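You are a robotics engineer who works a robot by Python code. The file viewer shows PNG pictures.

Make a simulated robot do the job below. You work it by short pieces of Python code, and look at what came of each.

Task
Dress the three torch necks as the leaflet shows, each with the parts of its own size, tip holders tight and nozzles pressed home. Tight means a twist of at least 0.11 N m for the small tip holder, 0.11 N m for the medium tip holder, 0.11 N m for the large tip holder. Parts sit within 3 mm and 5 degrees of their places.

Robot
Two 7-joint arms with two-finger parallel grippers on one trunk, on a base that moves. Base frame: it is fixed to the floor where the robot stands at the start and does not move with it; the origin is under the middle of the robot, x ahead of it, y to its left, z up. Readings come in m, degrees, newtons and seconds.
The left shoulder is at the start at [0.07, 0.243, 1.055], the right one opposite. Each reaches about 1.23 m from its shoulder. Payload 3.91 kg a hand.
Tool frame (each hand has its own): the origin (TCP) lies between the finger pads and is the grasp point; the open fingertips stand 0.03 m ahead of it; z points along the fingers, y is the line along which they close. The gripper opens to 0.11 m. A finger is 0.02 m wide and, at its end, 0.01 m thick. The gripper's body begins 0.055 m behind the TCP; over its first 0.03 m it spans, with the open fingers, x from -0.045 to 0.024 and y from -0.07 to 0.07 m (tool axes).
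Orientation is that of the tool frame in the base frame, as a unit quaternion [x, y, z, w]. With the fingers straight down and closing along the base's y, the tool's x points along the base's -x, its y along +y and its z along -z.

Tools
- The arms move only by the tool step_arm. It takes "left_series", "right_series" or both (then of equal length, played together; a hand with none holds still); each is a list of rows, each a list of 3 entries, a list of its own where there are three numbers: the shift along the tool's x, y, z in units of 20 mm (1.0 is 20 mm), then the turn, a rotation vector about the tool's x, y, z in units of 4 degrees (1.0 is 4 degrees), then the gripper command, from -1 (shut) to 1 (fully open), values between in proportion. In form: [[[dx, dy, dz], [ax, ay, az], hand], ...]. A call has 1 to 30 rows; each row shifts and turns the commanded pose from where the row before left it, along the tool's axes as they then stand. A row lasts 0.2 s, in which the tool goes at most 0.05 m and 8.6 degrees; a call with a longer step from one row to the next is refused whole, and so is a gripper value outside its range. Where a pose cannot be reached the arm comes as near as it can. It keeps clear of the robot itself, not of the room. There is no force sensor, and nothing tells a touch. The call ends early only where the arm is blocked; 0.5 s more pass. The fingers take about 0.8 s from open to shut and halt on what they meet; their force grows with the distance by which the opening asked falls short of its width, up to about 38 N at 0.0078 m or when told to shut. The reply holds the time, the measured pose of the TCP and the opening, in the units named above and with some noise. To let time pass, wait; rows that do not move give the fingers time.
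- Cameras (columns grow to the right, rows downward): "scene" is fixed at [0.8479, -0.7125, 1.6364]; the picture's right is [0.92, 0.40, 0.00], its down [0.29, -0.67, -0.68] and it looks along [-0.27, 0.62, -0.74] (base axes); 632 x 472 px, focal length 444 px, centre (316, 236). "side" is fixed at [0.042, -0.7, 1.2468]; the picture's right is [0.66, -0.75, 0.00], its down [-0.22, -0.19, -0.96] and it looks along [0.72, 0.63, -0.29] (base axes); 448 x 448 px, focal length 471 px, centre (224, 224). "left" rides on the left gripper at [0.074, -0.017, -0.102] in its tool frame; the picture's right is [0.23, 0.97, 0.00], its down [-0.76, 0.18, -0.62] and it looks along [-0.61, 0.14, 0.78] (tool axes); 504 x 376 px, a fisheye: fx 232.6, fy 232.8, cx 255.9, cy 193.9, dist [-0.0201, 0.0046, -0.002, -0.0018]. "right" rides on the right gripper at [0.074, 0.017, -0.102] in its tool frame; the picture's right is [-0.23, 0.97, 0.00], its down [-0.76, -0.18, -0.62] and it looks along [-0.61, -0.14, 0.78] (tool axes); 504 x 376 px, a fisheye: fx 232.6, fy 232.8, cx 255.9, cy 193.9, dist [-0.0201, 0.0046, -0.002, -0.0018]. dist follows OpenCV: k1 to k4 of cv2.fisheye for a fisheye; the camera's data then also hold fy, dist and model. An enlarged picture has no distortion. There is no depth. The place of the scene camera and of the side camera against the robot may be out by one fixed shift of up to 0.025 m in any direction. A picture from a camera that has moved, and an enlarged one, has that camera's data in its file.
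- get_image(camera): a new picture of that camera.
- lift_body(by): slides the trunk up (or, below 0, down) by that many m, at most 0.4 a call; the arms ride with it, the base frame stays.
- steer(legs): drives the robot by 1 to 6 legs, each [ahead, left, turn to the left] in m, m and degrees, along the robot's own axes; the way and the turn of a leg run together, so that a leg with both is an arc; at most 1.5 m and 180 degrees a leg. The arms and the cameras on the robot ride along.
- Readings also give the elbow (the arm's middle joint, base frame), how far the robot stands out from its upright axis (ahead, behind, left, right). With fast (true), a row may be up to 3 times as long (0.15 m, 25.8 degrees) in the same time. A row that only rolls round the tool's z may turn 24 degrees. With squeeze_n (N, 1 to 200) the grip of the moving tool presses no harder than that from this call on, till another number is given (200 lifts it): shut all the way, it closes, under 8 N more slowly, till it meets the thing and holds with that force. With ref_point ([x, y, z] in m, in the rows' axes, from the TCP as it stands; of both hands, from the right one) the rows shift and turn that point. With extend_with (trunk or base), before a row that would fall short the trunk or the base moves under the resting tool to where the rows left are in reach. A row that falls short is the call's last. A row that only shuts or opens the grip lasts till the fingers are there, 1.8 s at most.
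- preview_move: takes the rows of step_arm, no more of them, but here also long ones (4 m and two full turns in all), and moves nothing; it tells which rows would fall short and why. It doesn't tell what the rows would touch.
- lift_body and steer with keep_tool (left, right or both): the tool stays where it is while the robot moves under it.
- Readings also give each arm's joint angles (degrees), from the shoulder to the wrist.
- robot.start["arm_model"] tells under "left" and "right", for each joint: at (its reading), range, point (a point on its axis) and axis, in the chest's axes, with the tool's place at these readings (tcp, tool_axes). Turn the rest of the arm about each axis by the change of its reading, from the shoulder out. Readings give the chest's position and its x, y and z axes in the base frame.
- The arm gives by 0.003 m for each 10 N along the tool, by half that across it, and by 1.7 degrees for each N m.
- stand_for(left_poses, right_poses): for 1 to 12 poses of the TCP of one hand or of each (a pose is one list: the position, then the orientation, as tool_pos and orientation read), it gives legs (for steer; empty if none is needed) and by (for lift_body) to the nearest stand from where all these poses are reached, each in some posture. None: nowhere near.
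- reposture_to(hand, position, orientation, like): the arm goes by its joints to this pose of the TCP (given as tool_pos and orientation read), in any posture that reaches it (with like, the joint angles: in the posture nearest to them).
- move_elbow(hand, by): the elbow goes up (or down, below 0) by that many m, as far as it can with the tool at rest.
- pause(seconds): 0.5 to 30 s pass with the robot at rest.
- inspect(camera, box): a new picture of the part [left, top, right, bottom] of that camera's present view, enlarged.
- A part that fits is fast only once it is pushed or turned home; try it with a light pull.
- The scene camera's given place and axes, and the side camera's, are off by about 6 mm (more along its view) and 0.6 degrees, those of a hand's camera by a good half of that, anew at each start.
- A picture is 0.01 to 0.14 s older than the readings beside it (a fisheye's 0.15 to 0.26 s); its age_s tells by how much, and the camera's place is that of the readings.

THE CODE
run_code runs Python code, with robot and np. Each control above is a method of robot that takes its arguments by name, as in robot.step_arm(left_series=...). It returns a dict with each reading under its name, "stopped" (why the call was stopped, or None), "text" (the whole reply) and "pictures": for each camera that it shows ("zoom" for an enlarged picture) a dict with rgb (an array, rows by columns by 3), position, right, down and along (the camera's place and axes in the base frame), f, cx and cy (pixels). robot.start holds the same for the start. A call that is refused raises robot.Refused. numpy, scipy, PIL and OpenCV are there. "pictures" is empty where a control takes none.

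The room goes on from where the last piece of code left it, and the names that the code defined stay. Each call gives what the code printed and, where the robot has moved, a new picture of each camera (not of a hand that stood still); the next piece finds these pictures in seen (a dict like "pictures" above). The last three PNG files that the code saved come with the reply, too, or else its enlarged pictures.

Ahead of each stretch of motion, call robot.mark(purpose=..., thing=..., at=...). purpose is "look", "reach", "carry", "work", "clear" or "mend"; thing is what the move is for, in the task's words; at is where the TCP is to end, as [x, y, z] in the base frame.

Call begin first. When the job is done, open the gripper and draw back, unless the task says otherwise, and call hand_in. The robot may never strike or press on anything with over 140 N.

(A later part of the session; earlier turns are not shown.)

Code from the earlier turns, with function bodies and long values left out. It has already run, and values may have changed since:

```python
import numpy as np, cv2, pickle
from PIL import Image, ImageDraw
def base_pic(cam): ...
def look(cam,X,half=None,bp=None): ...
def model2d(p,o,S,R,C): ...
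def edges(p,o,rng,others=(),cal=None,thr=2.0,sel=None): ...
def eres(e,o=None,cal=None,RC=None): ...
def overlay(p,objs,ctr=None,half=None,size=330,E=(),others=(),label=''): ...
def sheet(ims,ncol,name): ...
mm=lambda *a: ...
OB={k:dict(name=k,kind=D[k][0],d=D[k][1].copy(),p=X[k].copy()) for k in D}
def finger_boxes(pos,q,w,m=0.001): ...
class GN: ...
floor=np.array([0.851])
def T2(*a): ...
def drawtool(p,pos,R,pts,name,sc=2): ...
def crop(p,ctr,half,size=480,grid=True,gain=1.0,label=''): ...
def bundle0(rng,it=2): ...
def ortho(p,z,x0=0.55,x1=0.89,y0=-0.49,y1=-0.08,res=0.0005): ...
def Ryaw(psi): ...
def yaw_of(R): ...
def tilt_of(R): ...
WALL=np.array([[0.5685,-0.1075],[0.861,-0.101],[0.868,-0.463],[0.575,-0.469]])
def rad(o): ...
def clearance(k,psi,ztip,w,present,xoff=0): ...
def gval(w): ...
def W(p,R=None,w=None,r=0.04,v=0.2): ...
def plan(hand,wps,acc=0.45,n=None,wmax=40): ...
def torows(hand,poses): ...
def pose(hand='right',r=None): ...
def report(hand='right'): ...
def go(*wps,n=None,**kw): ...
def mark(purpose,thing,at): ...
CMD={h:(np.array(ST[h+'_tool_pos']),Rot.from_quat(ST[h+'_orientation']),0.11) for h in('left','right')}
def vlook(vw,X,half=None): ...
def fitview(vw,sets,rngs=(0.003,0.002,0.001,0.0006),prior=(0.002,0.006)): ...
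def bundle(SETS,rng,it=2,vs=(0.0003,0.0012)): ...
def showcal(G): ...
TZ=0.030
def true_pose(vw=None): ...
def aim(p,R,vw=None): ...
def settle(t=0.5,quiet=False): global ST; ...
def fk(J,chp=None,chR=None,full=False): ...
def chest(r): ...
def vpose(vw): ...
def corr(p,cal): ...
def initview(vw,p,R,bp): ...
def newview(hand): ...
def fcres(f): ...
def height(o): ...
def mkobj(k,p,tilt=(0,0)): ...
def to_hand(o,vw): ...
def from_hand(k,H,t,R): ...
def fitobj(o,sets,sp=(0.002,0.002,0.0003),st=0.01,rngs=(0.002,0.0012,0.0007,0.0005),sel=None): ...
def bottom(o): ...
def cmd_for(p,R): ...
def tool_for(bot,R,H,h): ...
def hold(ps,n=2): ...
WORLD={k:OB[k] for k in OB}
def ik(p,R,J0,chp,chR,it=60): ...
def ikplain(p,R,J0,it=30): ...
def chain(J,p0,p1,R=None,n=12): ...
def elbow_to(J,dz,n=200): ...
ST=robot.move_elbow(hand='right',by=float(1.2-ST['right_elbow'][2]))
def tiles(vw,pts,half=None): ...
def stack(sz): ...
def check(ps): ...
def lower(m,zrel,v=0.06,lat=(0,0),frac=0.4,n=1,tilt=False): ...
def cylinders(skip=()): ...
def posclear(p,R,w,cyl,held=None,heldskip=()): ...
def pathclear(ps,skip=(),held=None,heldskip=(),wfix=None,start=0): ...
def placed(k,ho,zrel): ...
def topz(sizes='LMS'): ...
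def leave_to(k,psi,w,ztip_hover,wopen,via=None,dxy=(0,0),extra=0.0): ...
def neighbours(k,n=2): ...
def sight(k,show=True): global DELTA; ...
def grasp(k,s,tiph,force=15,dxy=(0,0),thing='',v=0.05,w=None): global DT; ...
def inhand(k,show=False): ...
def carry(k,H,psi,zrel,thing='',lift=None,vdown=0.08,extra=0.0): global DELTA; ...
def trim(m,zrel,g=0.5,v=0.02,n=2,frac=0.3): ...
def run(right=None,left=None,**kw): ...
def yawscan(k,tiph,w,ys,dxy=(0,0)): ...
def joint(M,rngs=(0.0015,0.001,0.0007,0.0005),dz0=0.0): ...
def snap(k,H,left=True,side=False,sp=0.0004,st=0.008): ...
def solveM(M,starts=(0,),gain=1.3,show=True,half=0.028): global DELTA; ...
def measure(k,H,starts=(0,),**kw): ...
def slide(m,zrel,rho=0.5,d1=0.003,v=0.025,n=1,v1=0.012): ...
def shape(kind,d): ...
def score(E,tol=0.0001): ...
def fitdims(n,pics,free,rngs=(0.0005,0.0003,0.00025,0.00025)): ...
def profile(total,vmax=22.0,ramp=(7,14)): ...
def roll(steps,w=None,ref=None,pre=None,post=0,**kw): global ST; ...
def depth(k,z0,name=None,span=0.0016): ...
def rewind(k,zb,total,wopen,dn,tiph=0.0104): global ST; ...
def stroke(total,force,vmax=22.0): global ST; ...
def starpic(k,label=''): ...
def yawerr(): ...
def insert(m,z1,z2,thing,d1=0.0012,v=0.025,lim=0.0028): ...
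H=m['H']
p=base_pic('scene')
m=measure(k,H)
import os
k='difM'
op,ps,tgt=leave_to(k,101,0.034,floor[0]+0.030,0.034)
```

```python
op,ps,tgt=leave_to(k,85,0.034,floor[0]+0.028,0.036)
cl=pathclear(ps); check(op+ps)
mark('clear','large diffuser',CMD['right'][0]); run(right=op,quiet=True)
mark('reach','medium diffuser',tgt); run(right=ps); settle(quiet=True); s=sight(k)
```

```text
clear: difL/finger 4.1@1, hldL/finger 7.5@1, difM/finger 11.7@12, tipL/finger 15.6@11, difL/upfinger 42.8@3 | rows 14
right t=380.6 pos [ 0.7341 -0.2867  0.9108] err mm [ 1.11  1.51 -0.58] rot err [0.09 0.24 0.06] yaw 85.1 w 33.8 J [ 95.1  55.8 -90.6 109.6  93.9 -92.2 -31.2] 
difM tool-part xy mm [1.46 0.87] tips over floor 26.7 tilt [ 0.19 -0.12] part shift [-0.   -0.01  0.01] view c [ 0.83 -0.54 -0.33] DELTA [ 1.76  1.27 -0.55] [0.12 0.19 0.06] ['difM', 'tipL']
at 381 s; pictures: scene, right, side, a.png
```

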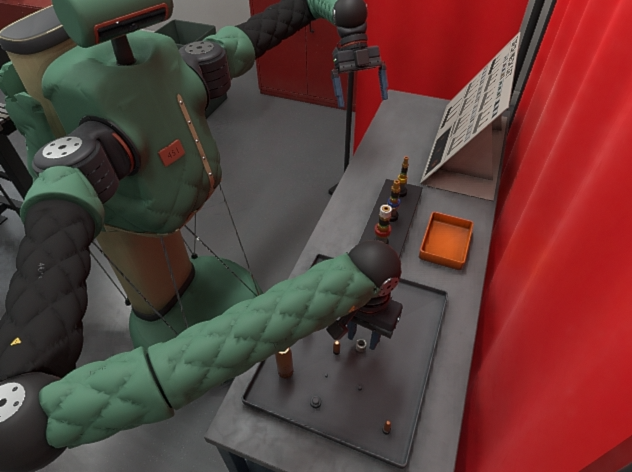

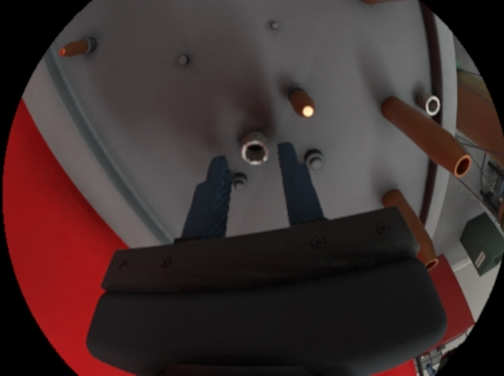

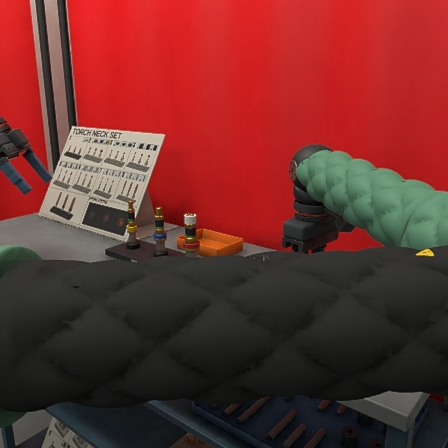

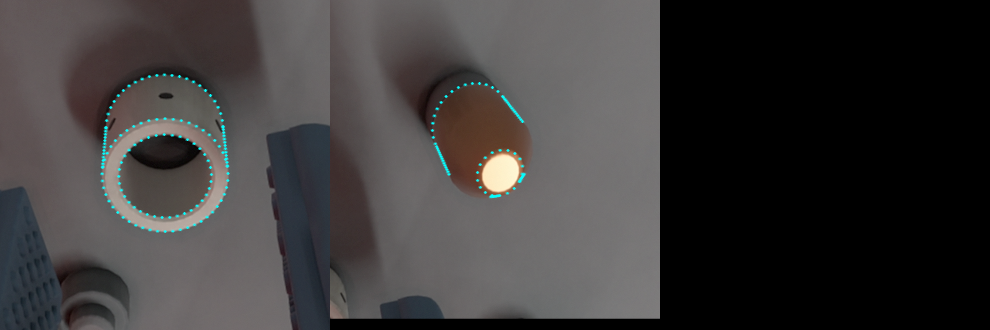

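```python
z=robot.inspect(camera='side',box=[40,120,170,240])['pictures']['zoom']; Image.fromarray(z['rgb']).resize((z['rgb'].shape[1]*2,z['rgb'].shape[0]*2),Image.LANCZOS).save('a.png')
z=robot.inspect(camera='side',box=[120,190,210,265])['pictures']['zoom']; Image.fromarray(z['rgb']).resize((z['rgb'].shape[1]*2,z['rgb'].shape[0]*2),Image.LANCZOS).save('b.png')
z=robot.inspect(camera='side',box=[45,170,125,235])['pictures']['zoom']; Image.fromarray(z['rgb']).resize((z['rgb'].shape[1]*2,z['rgb'].shape[0]*2),Image.LANCZOS).save('c.png')
```

```text
at 381 s; pictures: a.png, b.png, c.png
```

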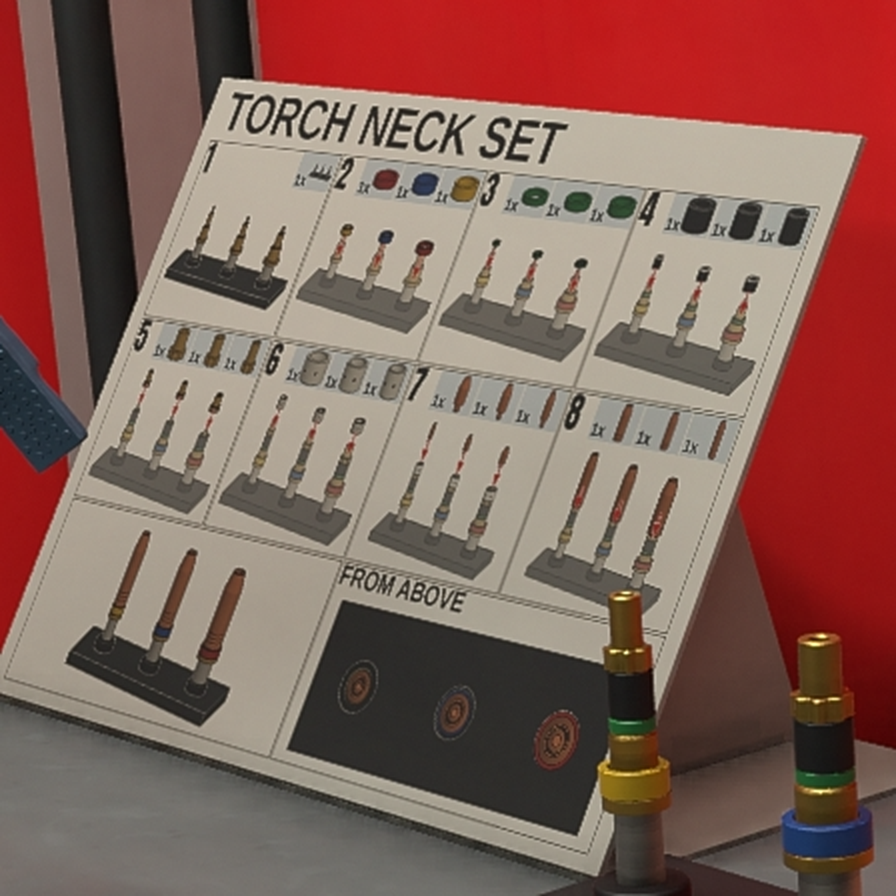

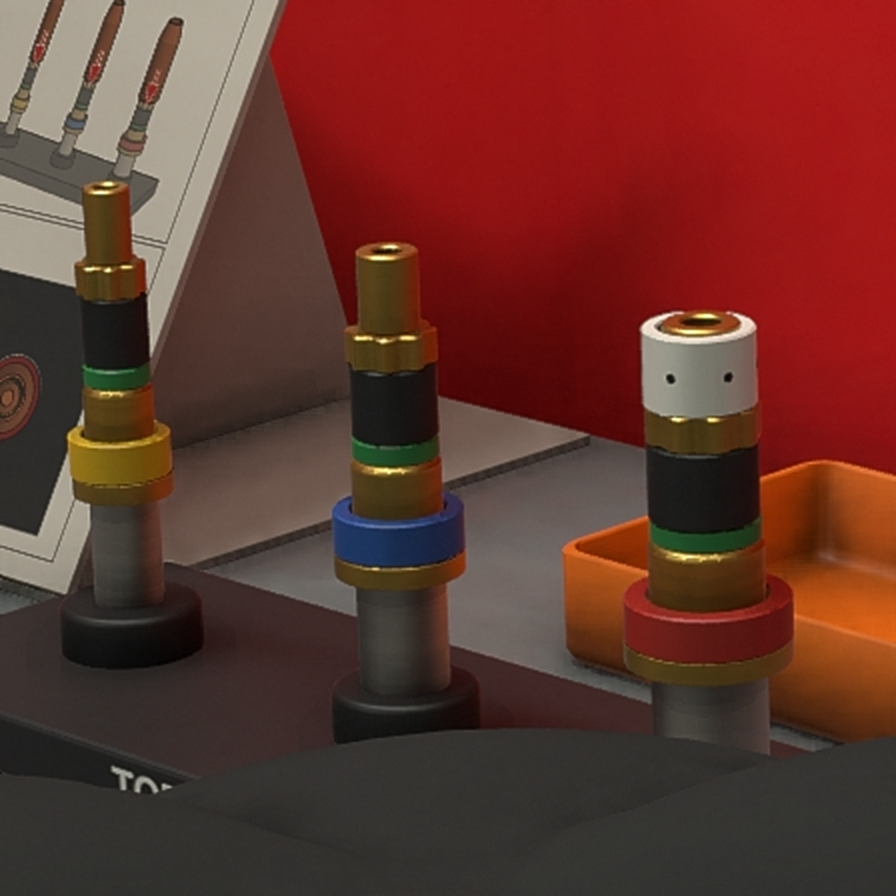

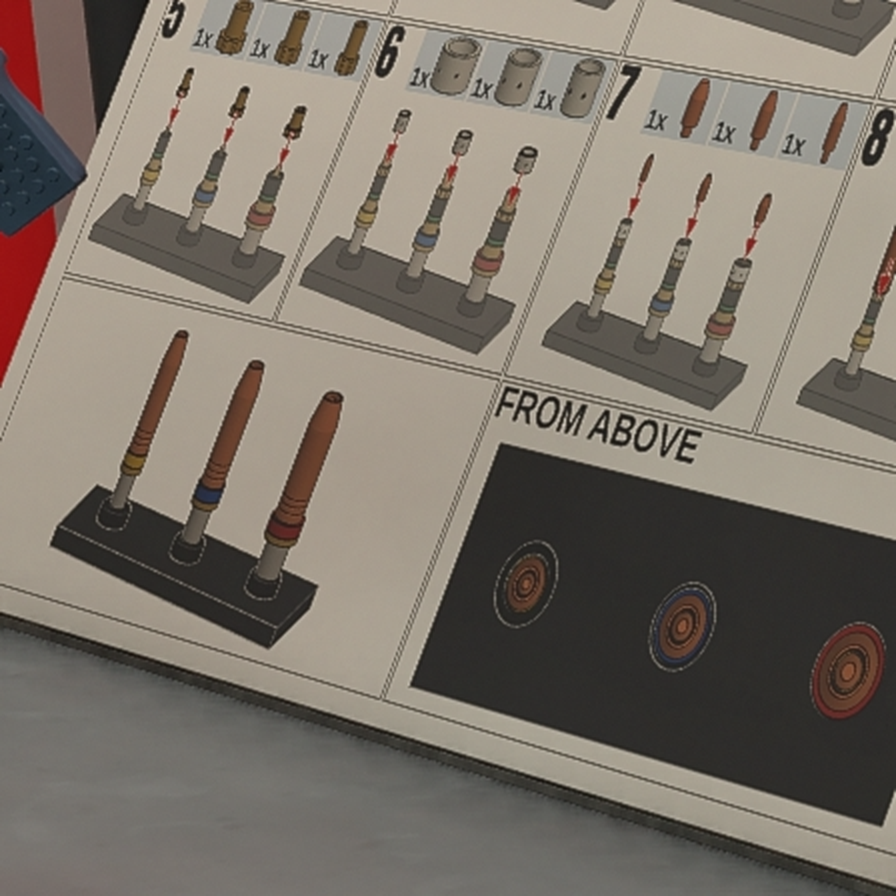

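```python
grasp(k,s,0.005,force=12,thing='medium diffuser'); H=inhand(k)
ps,tg=carry(k,H,113,0.0222,vdown=0.05)
for q in ps[::2]: print(np.round(q[0],4),round(yaw_of(q[1]),1),round(q[2],4))
```

```text
clear: peg/finger 11.8@0, tipL/upfinger 11.9@2 | rows 4
right t=383.8 pos [ 0.7335 -0.2881  0.8903] err mm [0.95 0.38 1.51] rot err [-0.07  0.25  0.06] yaw 85.1 w 18.0 J [ 93.6  56.  -91.  110.   92.5 -91.  -31. ] 
difM in hand [ 0.83  0.09 19.02] axis [0.   0.19] bottom beyond tips 5.1 shift [-0.21 -0.1   0.12] w 18.0 d 19.5
clear: hldM/finger 9.9@16, peg/finger 12.4@1, peg/held 18.7@1, tipL/finger 20.5@1, hldL/held 26.3@8 | rows 18
[ 0.7325 -0.2885  0.8976] 85.0 0.0
[ 0.7311 -0.2771  0.9502] 85.0 0.0
[ 0.7225 -0.212   0.9833] 91.0 0.0
[ 0.7132 -0.1402  1.0157] 96.6 0.0
[ 0.7035 -0.0665  1.0428] 103.0 0.0
[0.6935 0.0103 1.0474] 108.3 0.0
[0.6876 0.0553 1.0472] 112.4 0.0
[0.6858 0.0692 1.0359] 113.0 0.0
[0.6857 0.0699 1.0207] 113.0 0.0
at 384 s; pictures: scene, right, side, b.png
```

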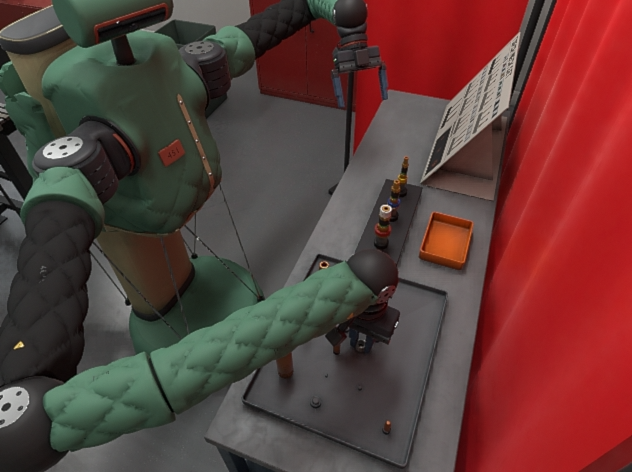

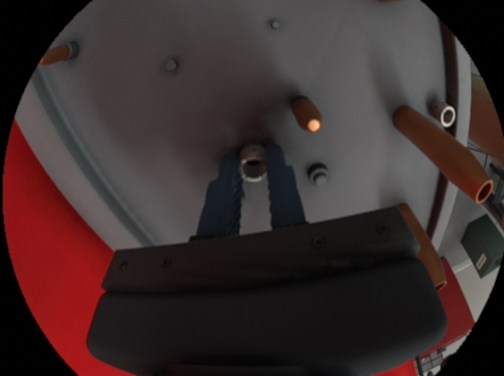

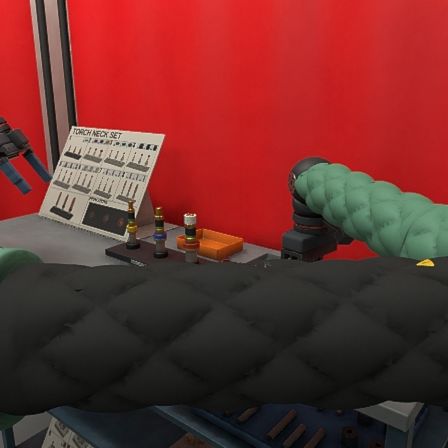

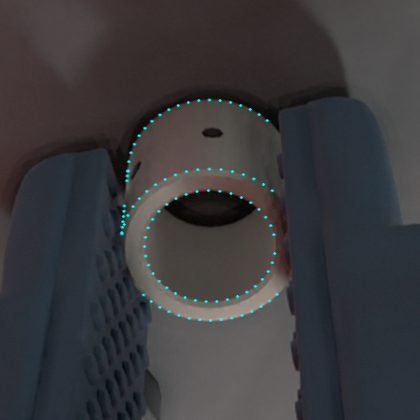

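```python
mark('carry','medium diffuser',tg); run(right=ps); settle(quiet=True)
m=measure(k,H,sp=0.0003,st=0.005)
```

```text
right t=387.6 pos [0.6865 0.0705 1.0218] err mm [0.84 0.62 1.07] rot err [ 0.13  0.19 -0.16] yaw 112.8 w 18.0 J [101.   22.8 -85.1 103.7 101.9 -96.1 -30.7] 
difM bottom-neck top mm [-0.95  1.43 23.21] tilt [ 0.01 -0.28] in-hand change [-0.02  0.01 -0.01] | med res  right 0.04(99) left 0.15(83) scene 0.29(69)
   view c [0.02 0.51 0.7 ] DELTA [0.52 2.21 1.91] [ 0.17  0.27 -0.22]
at 388 s; pictures: scene, right, side, a.png
```

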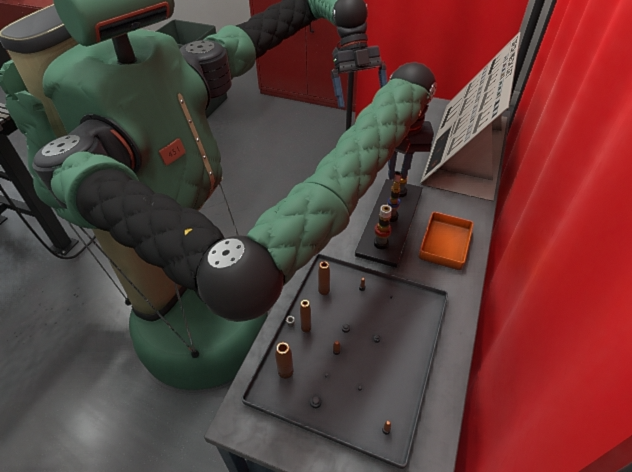

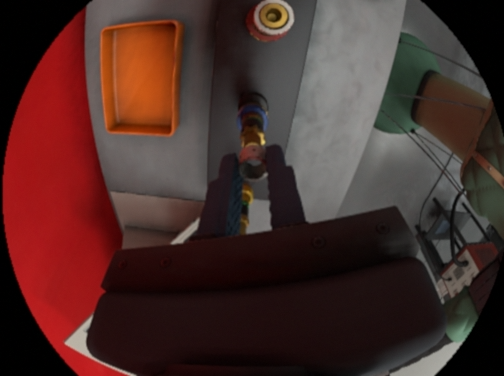

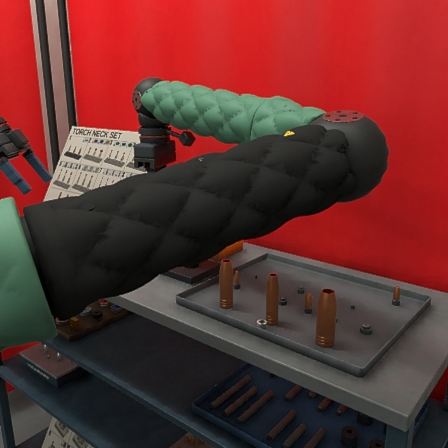

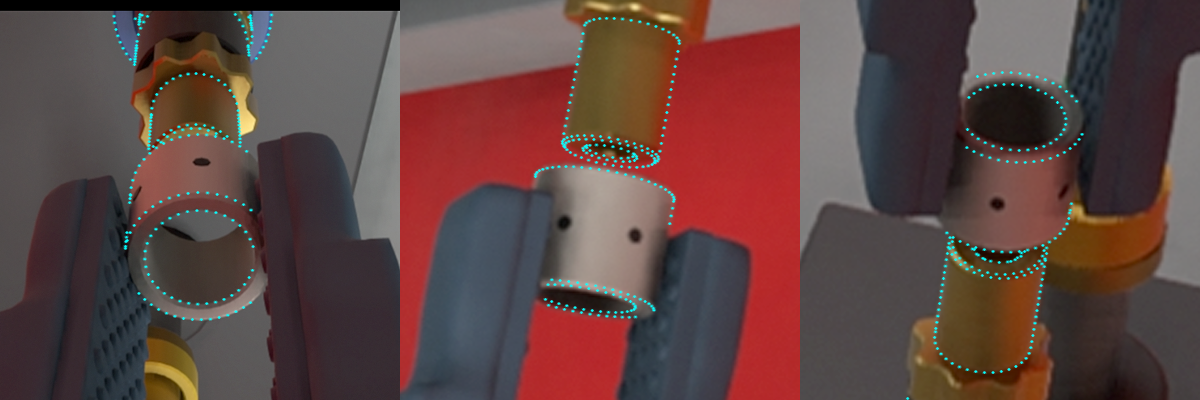

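```python
H=m['H']; ok=insert(m,0.0120,-0.0005,'medium diffuser'); print(ok)
m=measure(k,H)
```

```text
right t=389.5 pos [0.6877 0.0709 1.0095] err mm [ 1.48  1.9  -0.41] rot err [ 0.22  0.13 -0.16] yaw 112.8 w 18.1 J [100.6  23.  -86.2 104.  101.3 -94.9 -31. ] 
right t=390.4 pos [0.6896 0.0693 0.9996] err mm [3.38 0.3  2.19] rot err [ 0.22  0.13 -0.16] yaw 112.8 w 17.9 J [ 99.9  23.2 -86.5 104.4 100.5 -94.4 -30.9] 
True
difM bottom-neck top mm [ 0.75 -0.73  0.26] tilt [-0.11 -0.7 ] in-hand change [-0.32  0.08 -0.57] | med res  right 0.07(70) right 0.02(18) left 0.27(25) scene 0.11(60)
   view c [-0.38 -0.17 -0.02] DELTA [1.81 0.52 1.69] [ 0.24  0.23 -0.26]
at 391 s; pictures: scene, right, side, a.png
```

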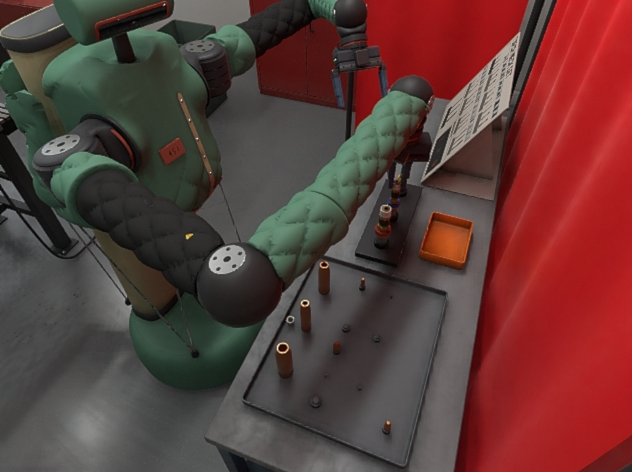

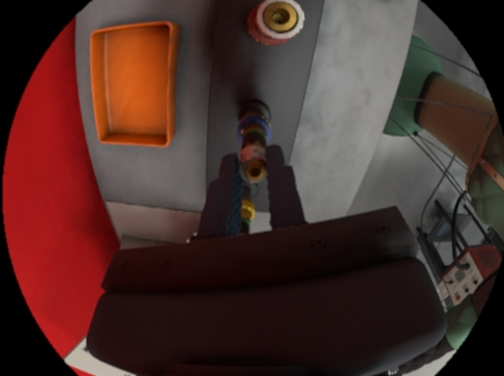

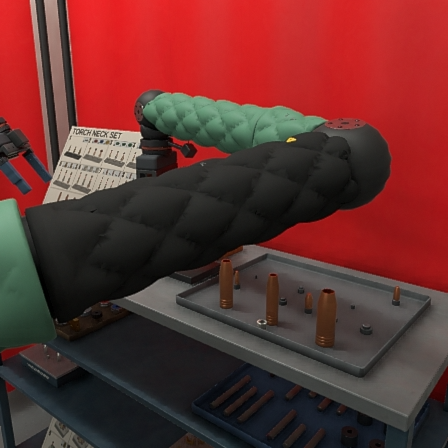

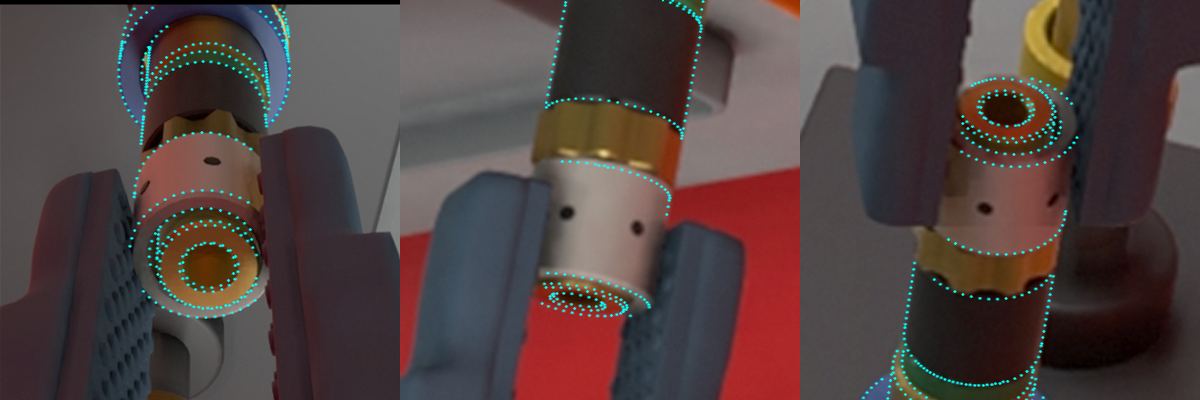

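```python
placed('difM',m['ho'],-0.0002)
k='difS'
for tiph in (0.006,0.008,0.010):
    for w in (0.023,0.026):
        print(tiph,w,end=' '); yawscan(k,tiph,w,range(-40,61,10))
print(WALL)
cyl=cylinders((k,))
for y in (-20,-10,0,10,20,170,180): print(y,posclear(np.r_[OB[k]['p'][:2],floor[0]+0.009+TZ],Ryaw(y),0.024,cyl))
print(Ryaw(0).as_matrix())
```

```text
0.006 0.023 difS [(-40, np.float64(-6.3)), (-30, np.float64(-6.3)), (-20, np.float64(-5.0)), (-10, np.float64(-1.7)), (0, np.float64(2.0)), (10, np.float64(-0.9)), (20, np.float64(-4.3)), (30, np.float64(-6.3)), (40, np.float64(-6.3)), (50, np.float64(-6.3)), (60, np.float64(-6.3))]
0.006 0.026 difS [(-40, np.float64(-6.3)), (-30, np.float64(-6.3)), (-20, np.float64(-5.5)), (-10, np.float64(-2.0)), (0, np.float64(2.0)), (10, np.float64(-1.2)), (20, np.float64(-4.8)), (30, np.float64(-6.3)), (40, np.float64(-6.3)), (50, np.float64(-6.3)), (60, np.float64(-6.3))]
0.008 0.023 difS [(-40, np.float64(-4.3)), (-30, np.float64(-4.3)), (-20, np.float64(-4.3)), (-10, np.float64(-1.7)), (0, np.float64(2.0)), (10, np.float64(-0.9)), (20, np.float64(-4.3)), (30, np.float64(-4.3)), (40, np.float64(-4.3)), (50, np.float64(-4.3)), (60, np.float64(-4.3))]
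0.008 0.026 difS [(-40, np.float64(-4.3)), (-30, np.float64(-4.3)), (-20, np.float64(-4.3)), (-10, np.float64(-2.0)), (0, np.float64(2.0)), (10, np.float64(-1.2)), (20, np.float64(-4.3)), (30, np.float64(-4.3)), (40, np.float64(-4.3)), (50, np.float64(-4.3)), (60, np.float64(-4.3))]
0.01 0.023 difS [(-40, np.float64(-2.3)), (-30, np.float64(-2.3)), (-20, np.float64(-2.3)), (-10, np.float64(-1.7)), (0, np.float64(2.0)), (10, np.float64(-0.9)), (20, np.float64(-2.3)), (30, np.float64(-2.3)), (40, np.float64(-2.3)), (50, np.float64(-2.3)), (60, np.float64(-4.2))]
0.01 0.026 difS [(-40, np.float64(-2.3)), (-30, np.float64(-2.3)), (-20, np.float64(-2.3)), (-10, np.float64(-2.0)), (0, np.float64(2.0)), (10, np.float64(-1.2)), (20, np.float64(-2.3)), (30, np.float64(-2.3)), (40, np.float64(-2.3)), (50, np.float64(-2.3)), (60, np.float64(-4.2))]
[[ 0.5685 -0.1075]
 [ 0.861  -0.101 ]
 [ 0.868  -0.463 ]
 [ 0.575  -0.469 ]]
-20 (np.float64(-0.0033167879048925375), 'wall')
-10 (np.float64(-0.0017672536833476101), 'wall')
0 (np.float64(0.0020366112105134715), 'wall')
10 (np.float64(-0.001015277707319811), 'wall')
20 (np.float64(-0.0033167879048925375), 'wall')
170 (np.float64(-0.0017672536833476101), 'wall')
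180 (np.float64(0.0020366112105134715), 'wall')
[[-1.  0.  0.]
 [ 0.  1.  0.]
 [ 0.  0. -1.]]
at 391 s; pictures: none, as the robot has not moved
```

```python
for dx in (0.001,0.002,0.003):
    print(dx,[ (y,)+tuple(posclear(np.r_[OB[k]['p'][:2]+[dx,0],floor[0]+0.008+TZ],Ryaw(y),0.028,cyl)) for y in (-2,1,4)])
op,ps,tgt=leave_to(k,1,0.028,floor[0]+0.028,0.032,dxy=(0.002,0))
cl=pathclear(ps); check(op+ps); print(tgt,len(ps))
for q in ps: print(np.round(q[0],4),round(yaw_of(q[1]),1),round(q[2],4))
```

```text
0.001 [(-2, np.float64(0.002140786396050846), 'wall'), (1, np.float64(0.00343518749326026), 'wall'), (4, np.float64(0.0021664707574683005), 'wall')]
0.002 [(-2, np.float64(0.003140624783597409), 'wall'), (1, np.float64(0.004435025880806823), 'wall'), (4, np.float64(0.0031663091450148634), 'wall')]
0.003 [(-2, np.float64(0.004140463171143971), 'wall'), (1, np.float64(0.005356186801006024), 'nozS/body'), (4, np.float64(0.004166147532561426), 'wall')]
clear: difM/finger 4.4@1, hldM/finger 5.0@0, nozS/upfinger 10.6@20, nozS/finger 13.2@19, hldL/finger 18.7@6 | rows 24
[ 0.5863 -0.2923  0.9122] 24
[0.6862 0.069  1.0059] 113.0 0.032
[0.6849 0.0651 1.0299] 113.0 0.032
[0.6809 0.0532 1.0347] 107.4 0.032
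[0.6743 0.0336 1.0347] 99.6 0.032
[0.6655 0.0073 1.0345] 91.8 0.032
[ 0.6559 -0.0241  1.0329] 84.1 0.032
[ 0.6489 -0.0488  1.0306] 76.3 0.0318
[ 0.6451 -0.0628  1.029 ] 68.5 0.0314
[ 0.6394 -0.085   1.026 ] 60.7 0.031
[ 0.6324 -0.1121  1.0223] 52.9 0.0306
[ 0.6255 -0.1392  1.0187] 45.1 0.0303
[ 0.6185 -0.1663  1.015 ] 37.3 0.0299
[ 0.6115 -0.1934  1.0114] 29.6 0.0295
[ 0.6046 -0.2205  1.0077] 21.8 0.0291
[ 0.5976 -0.2475  1.0041] 14.0 0.0287
[ 0.5931 -0.2651  1.0014] 6.8 0.0283
[ 0.5912 -0.2722  0.9991] 1.6 0.028
[ 0.5878 -0.2856  0.9887] 1.0 0.028
[ 0.5861 -0.2923  0.9707] 1.0 0.028
[ 0.586  -0.2927  0.9513] 1.0 0.028
[ 0.586  -0.2927  0.9318] 1.0 0.028
[ 0.586  -0.2927  0.9165] 1.0 0.028
[ 0.586  -0.2927  0.9114] 1.0 0.028
[ 0.586  -0.2927  0.9114] 1.0 0.028
at 391 s; pictures: scene, side
```

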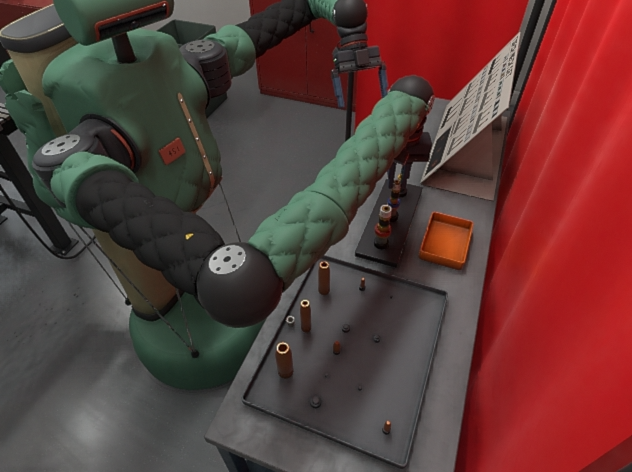

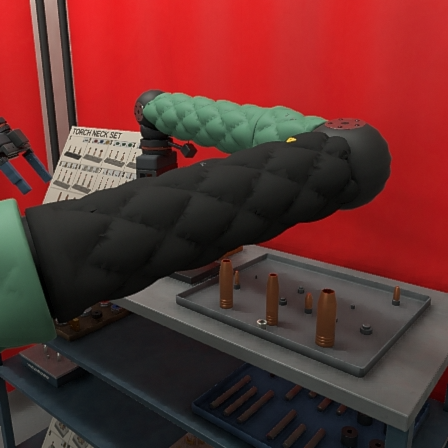

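```python
mark('clear','medium diffuser',CMD['right'][0]); run(right=op,quiet=True)
mark('reach','small diffuser',tgt); run(right=ps); settle(quiet=True); s=sight(k)
vh=s['vh']; q=vlook(vh,OB[k]['p'],70); Image.fromarray((255*(q['rgb']/255.)**(1/1.4)).astype(np.uint8)).resize((900,900),Image.LANCZOS).save('b.png')
```

```text
right t=397.3 pos [ 0.5862 -0.2906  0.9125] err mm [0.23 2.11 1.12] rot err [-0.    0.11 -0.2 ] yaw 0.8 w 29.7 J [101.9  65.8 -97.1 129.4  95.9 -89.8  62.4] 
difS tool-part xy mm [1.15 1.15] tips over floor 28.9 tilt [0.13 0.09] part shift [-0.01 -0.   -0.  ] view c [ 0.12 -0.51  0.5 ] DELTA [-0.55  1.55  1.73] [-0.09  0.13 -0.15] ['difS', 'nozS', 'nozL']
at 398 s; pictures: scene, right, side, a.png, b.png
```

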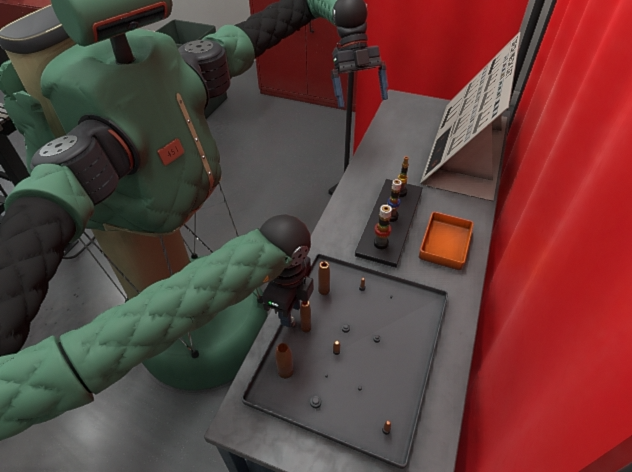

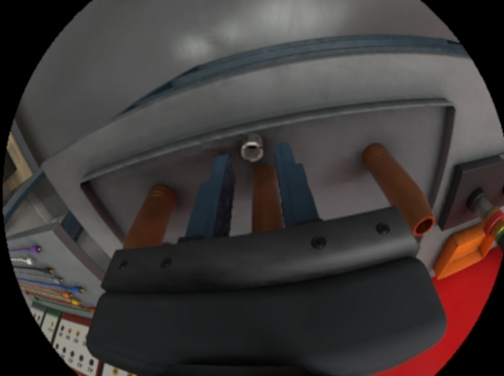

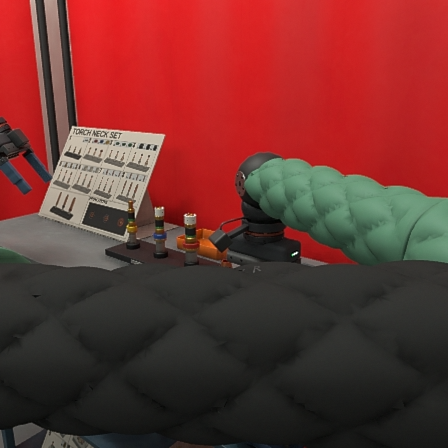

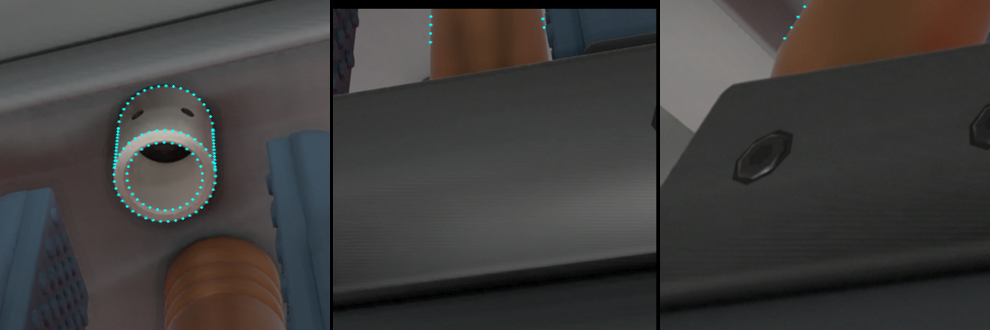

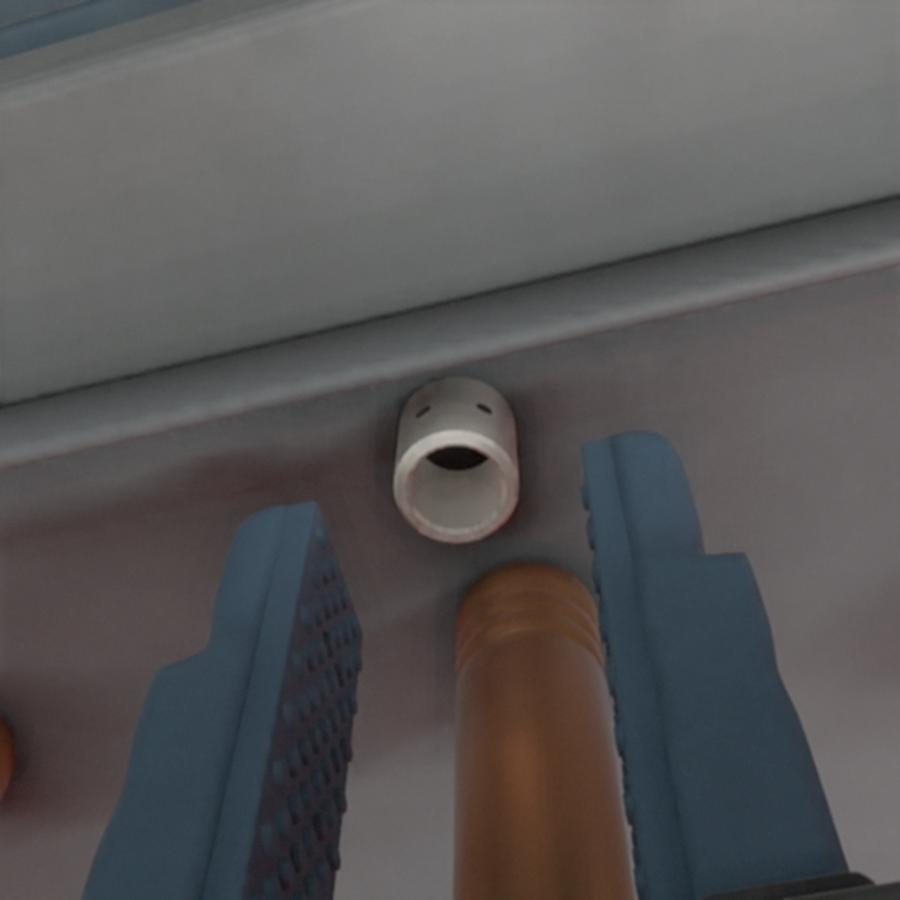

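```python
grasp(k,s,0.008,force=12,thing='small diffuser',dxy=(0.002,0)); H=inhand(k)
ps,tg=carry(k,H,113,0.0222,vdown=0.05,lift=0.943+0.038+0.035)
for q in ps: print(np.round(q[0],4),round(yaw_of(q[1]),1),round(q[2],4))
```

```text
clear: wall 3.8@1, nozS/upfinger 11.6@0 | rows 3
right t=400.6 pos [ 0.5845 -0.2915  0.8921] err mm [-1.72  1.56  0.99] rot err [-0.23  0.23 -0.2 ] yaw 0.8 w 14.4 J [100.2  65.8 -97.6 129.4  94.  -88.7  62.3] 
difS in hand [ 1.54  0.12 21.86] axis [ 0.31 -0.21] bottom beyond tips 8.0 shift [-0.75  0.24 -0.1 ] w 14.4 d 15.7
clear: nozS/upfinger 6.9@1, nozS/finger 9.8@2, nozS/held 11.4@3, hldS/finger 12.6@24, hldL/held 30.9@13 | rows 26
[ 0.5862 -0.2931  0.8995] 1.0 0.0
[ 0.5862 -0.2931  0.924 ] 1.0 0.0
[ 0.5862 -0.2931  0.953 ] 1.0 0.0
[ 0.5862 -0.2931  0.9819] 1.0 0.0
[ 0.5877 -0.2861  1.0093] 1.0 0.0
[ 0.5912 -0.2691  1.0195] 6.2 0.0
[ 0.5973 -0.2401  1.0243] 13.9 0.0
[ 0.6039 -0.2084  1.0292] 21.7 0.0
[ 0.6105 -0.1768  1.0341] 29.4 0.0
[ 0.6172 -0.1452  1.039 ] 37.1 0.0
[ 0.6238 -0.1135  1.044 ] 44.8 0.0
[ 0.6306 -0.0812  1.0479] 52.6 0.0
[ 0.6371 -0.0497  1.0501] 60.3 0.0
[ 0.6436 -0.0188  1.0508] 68.0 0.0
[0.6502 0.0128 1.0508] 75.7 0.0
[0.6568 0.0444 1.0508] 83.4 0.0
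[0.6635 0.076  1.0508] 91.2 0.0
[0.6701 0.1076 1.0508] 98.9 0.0
[0.6759 0.1354 1.0508] 105.7 0.0
[0.6788 0.1492 1.0507] 110.4 0.0
[0.6794 0.1521 1.0505] 113.0 0.0
[0.6812 0.1606 1.0467] 113.0 0.0
[0.6821 0.165  1.0383] 113.0 0.0
[0.6822 0.1655 1.0287] 113.0 0.0
[0.6822 0.1655 1.0237] 113.0 0.0
[0.6822 0.1655 1.0237] 113.0 0.0
at 401 s; pictures: scene, right, side, b.png
```

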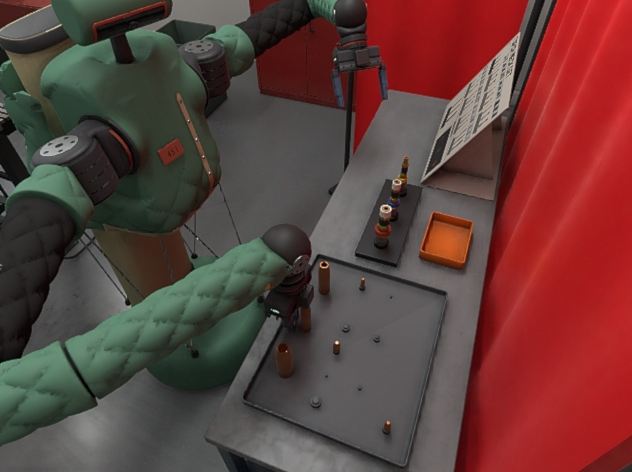

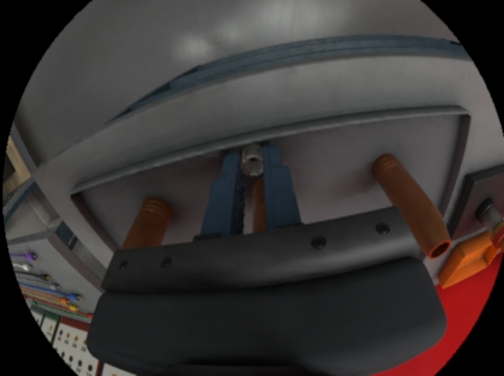

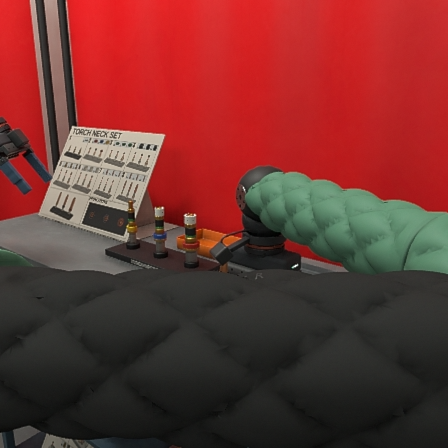

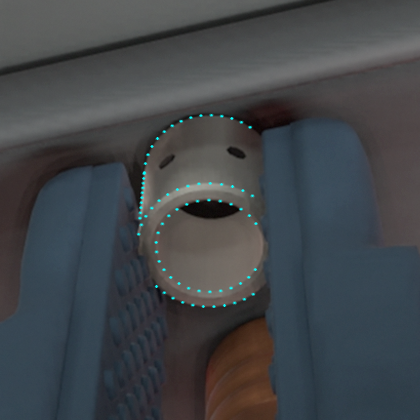

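```python
mark('carry','small diffuser',tg); run(right=ps); settle(quiet=True)
m=measure(k,H,sp=0.0003,st=0.005)
```

```text
right t=406.2 pos [0.6844 0.1676 1.025 ] err mm [2.24 2.15 1.33] rot err [-0.13 -0.19 -0.57] yaw 112.4 w 14.4 J [101.5  13.  -85.4  96.8 101.4 -95.6 -27.6] 
difS bottom-neck top mm [ 0.68  1.3  22.52] tilt [ 0.16 -0.05] in-hand change [-0.2  -0.01  0.46] | med res  right 0.05(79) left 0.10(69) scene 0.14(63)
   view c [ 0.17 -0.27 -0.22] DELTA [1.94 2.13 1.67] [-0.18 -0.2  -0.56]
at 407 s; pictures: scene, right, side, a.png
```

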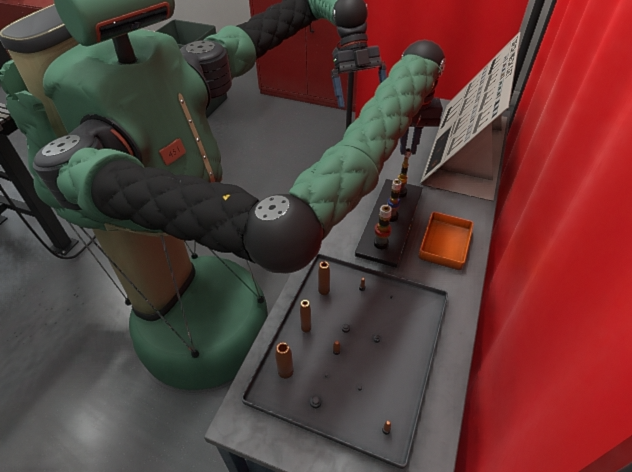

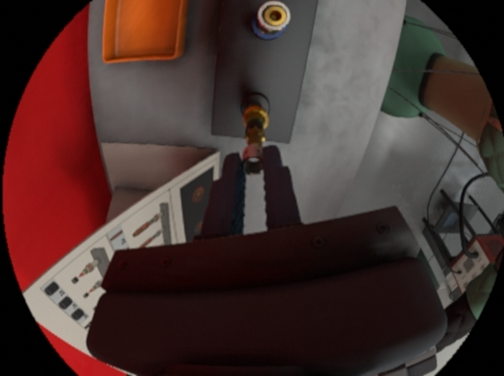

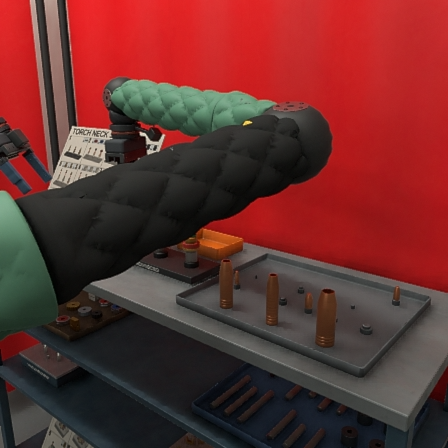

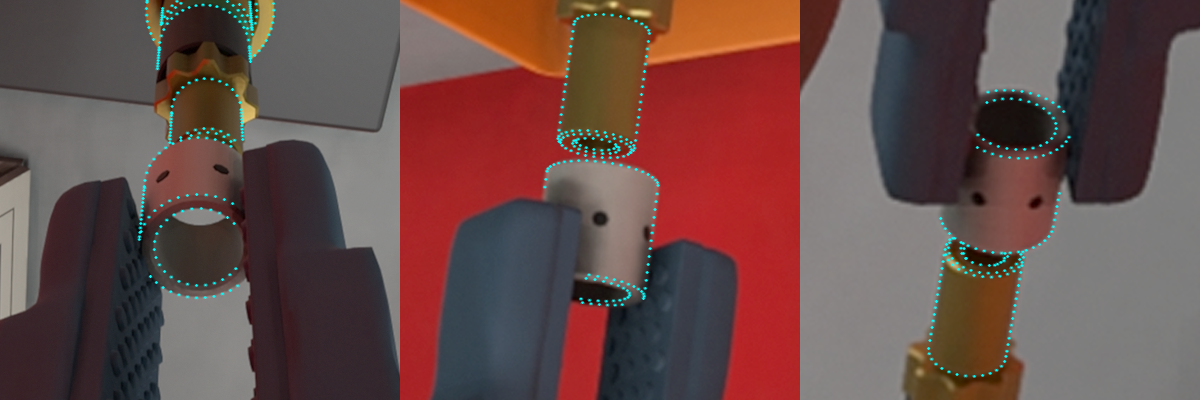

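```python
H=m['H']; ok=insert(m,0.0120,-0.0005,'small diffuser'); print(ok)
m=measure(k,H)
```

```text
right t=408.0 pos [0.6835 0.1672 1.0143] err mm [1.7  2.53 0.87] rot err [-0.29 -0.22 -0.57] yaw 112.4 w 14.4 J [100.9  13.  -85.8  97.2 100.8 -95.2 -27.4] 
right t=408.8 pos [0.6839 0.1666 1.0029] err mm [2.1  1.93 1.97] rot err [0.06 0.1  0.  ] yaw 113.0 w 14.4 J [100.   13.2 -86.   97.6 100.2 -94.6 -27.8] 
True
difS bottom-neck top mm [-0.11  0.5  -0.03] tilt [ 0.57 -0.12] in-hand change [-0.01 -0.07  0.1 ] | med res  right 0.09(34) left 0.09(45) scene 0.14(26)
   view c [0.26 0.05 0.42] DELTA [1.68 1.97 1.96] [ 0.04  0.12 -0.05]
at 409 s; pictures: scene, right, side, a.png
```

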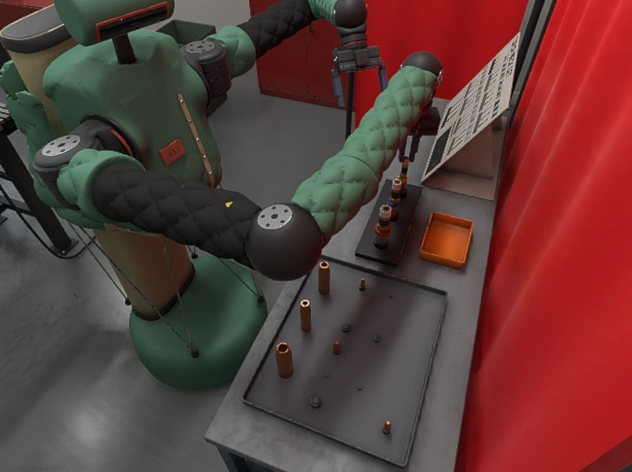

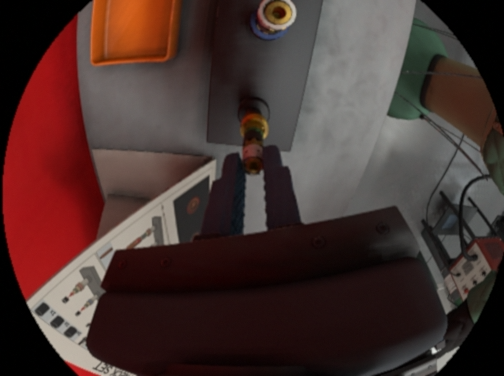

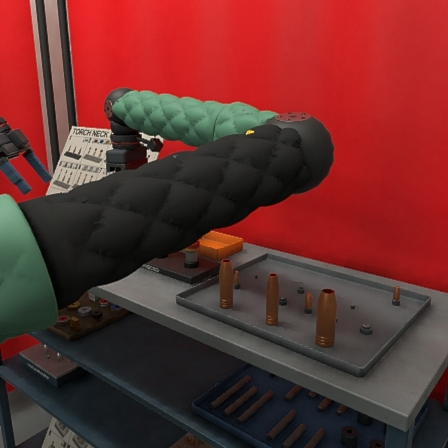

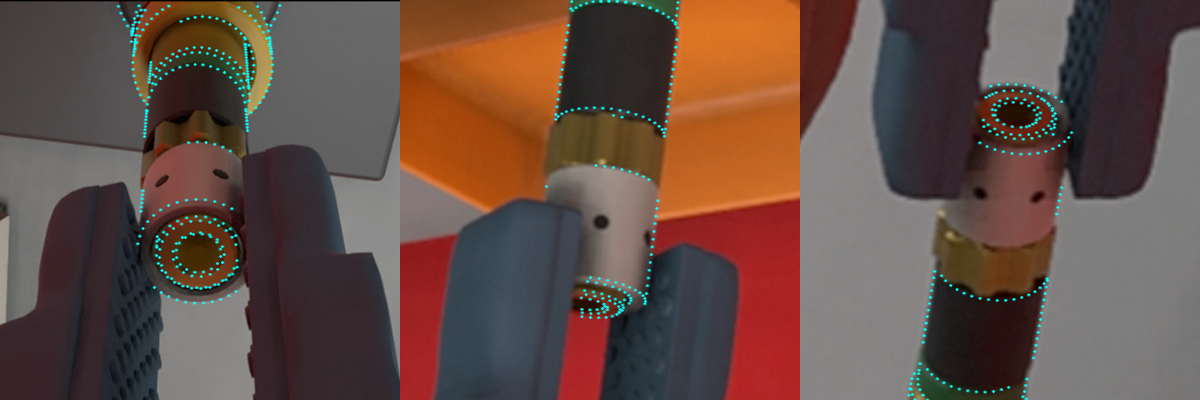

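```python
placed('difS',m['ho'],-0.0002)
for kk in ('tipL','tipM','tipS'): yawscan(kk,0.012,0.030,range(35,150,13))
k='tipL'
op,ps,tgt=leave_to(k,113,0.030,floor[0]+0.045,0.028)
cl=pathclear(ps); check(op+ps); print(tgt,len(ps))
for q in ps[::2]: print(np.round(q[0],4),round(yaw_of(q[1]),1),round(q[2],4))
ims=[]
for kk in ('tipL','tipM','tipS'):
    p=look('side',OB[kk]['p']-[0,0,0.017]); ims.append((255*(overlay(p,[],OB[kk]['p']-[0,0,0.017],0.03,400)/255.)**(1/1.4)).astype(np.uint8))
for kk in ('tipL','tipM','tipS'):
    p=look('scene',OB[kk]['p']-[0,0,0.017]); ims.append((255*(overlay(p,[],OB[kk]['p']-[0,0,0.017],0.03,400)/255.)**(1/1.4)).astype(np.uint8))
sheet(ims,3,'a.png')
```

```text
tipL [(35, np.float64(16.1)), (48, np.float64(9.4)), (61, np.float64(10.3)), (74, np.float64(11.5)), (87, np.float64(9.4)), (100, np.float64(11.8)), (113, np.float64(21.5)), (126, np.float64(22.4)), (139, np.float64(21.2))]
tipM [(35, np.float64(17.0)), (48, np.float64(16.6)), (61, np.float64(14.9)), (74, np.float64(14.7)), (87, np.float64(15.8)), (100, np.float64(15.2)), (113, np.float64(14.6)), (126, np.float64(15.4)), (139, np.float64(17.6))]
tipS [(35, np.float64(20.5)), (48, np.float64(22.6)), (61, np.float64(26.0)), (74, np.float64(22.1)), (87, np.float64(13.4)), (100, np.float64(10.1)), (113, np.float64(13.2)), (126, np.float64(12.1)), (139, np.float64(10.2))]
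clear: difS/finger 4.3@0, hldS/finger 9.8@1, tipL/finger 10.4@18, hldL/finger 18.0@7, hldM/finger 23.2@5 | rows 20
[ 0.6926 -0.3144  0.9292] 20
[0.6818 0.1647 1.0097] 113.0 0.028
[0.6825 0.1215 1.034 ] 113.0 0.028
[0.6839 0.0423 1.034 ] 113.0 0.028
[ 0.6854 -0.0367  1.0313] 113.0 0.028
[ 0.6873 -0.1154  1.0224] 113.0 0.0286
[ 0.6893 -0.1939  1.0128] 113.0 0.0292
[ 0.6911 -0.2682  1.0037] 113.0 0.0297
[ 0.6921 -0.3082  0.9877] 113.0 0.03
[ 0.6923 -0.3148  0.9494] 113.0 0.03
[ 0.6923 -0.3148  0.9284] 113.0 0.03
at 409 s; pictures: scene, side, a.png
```

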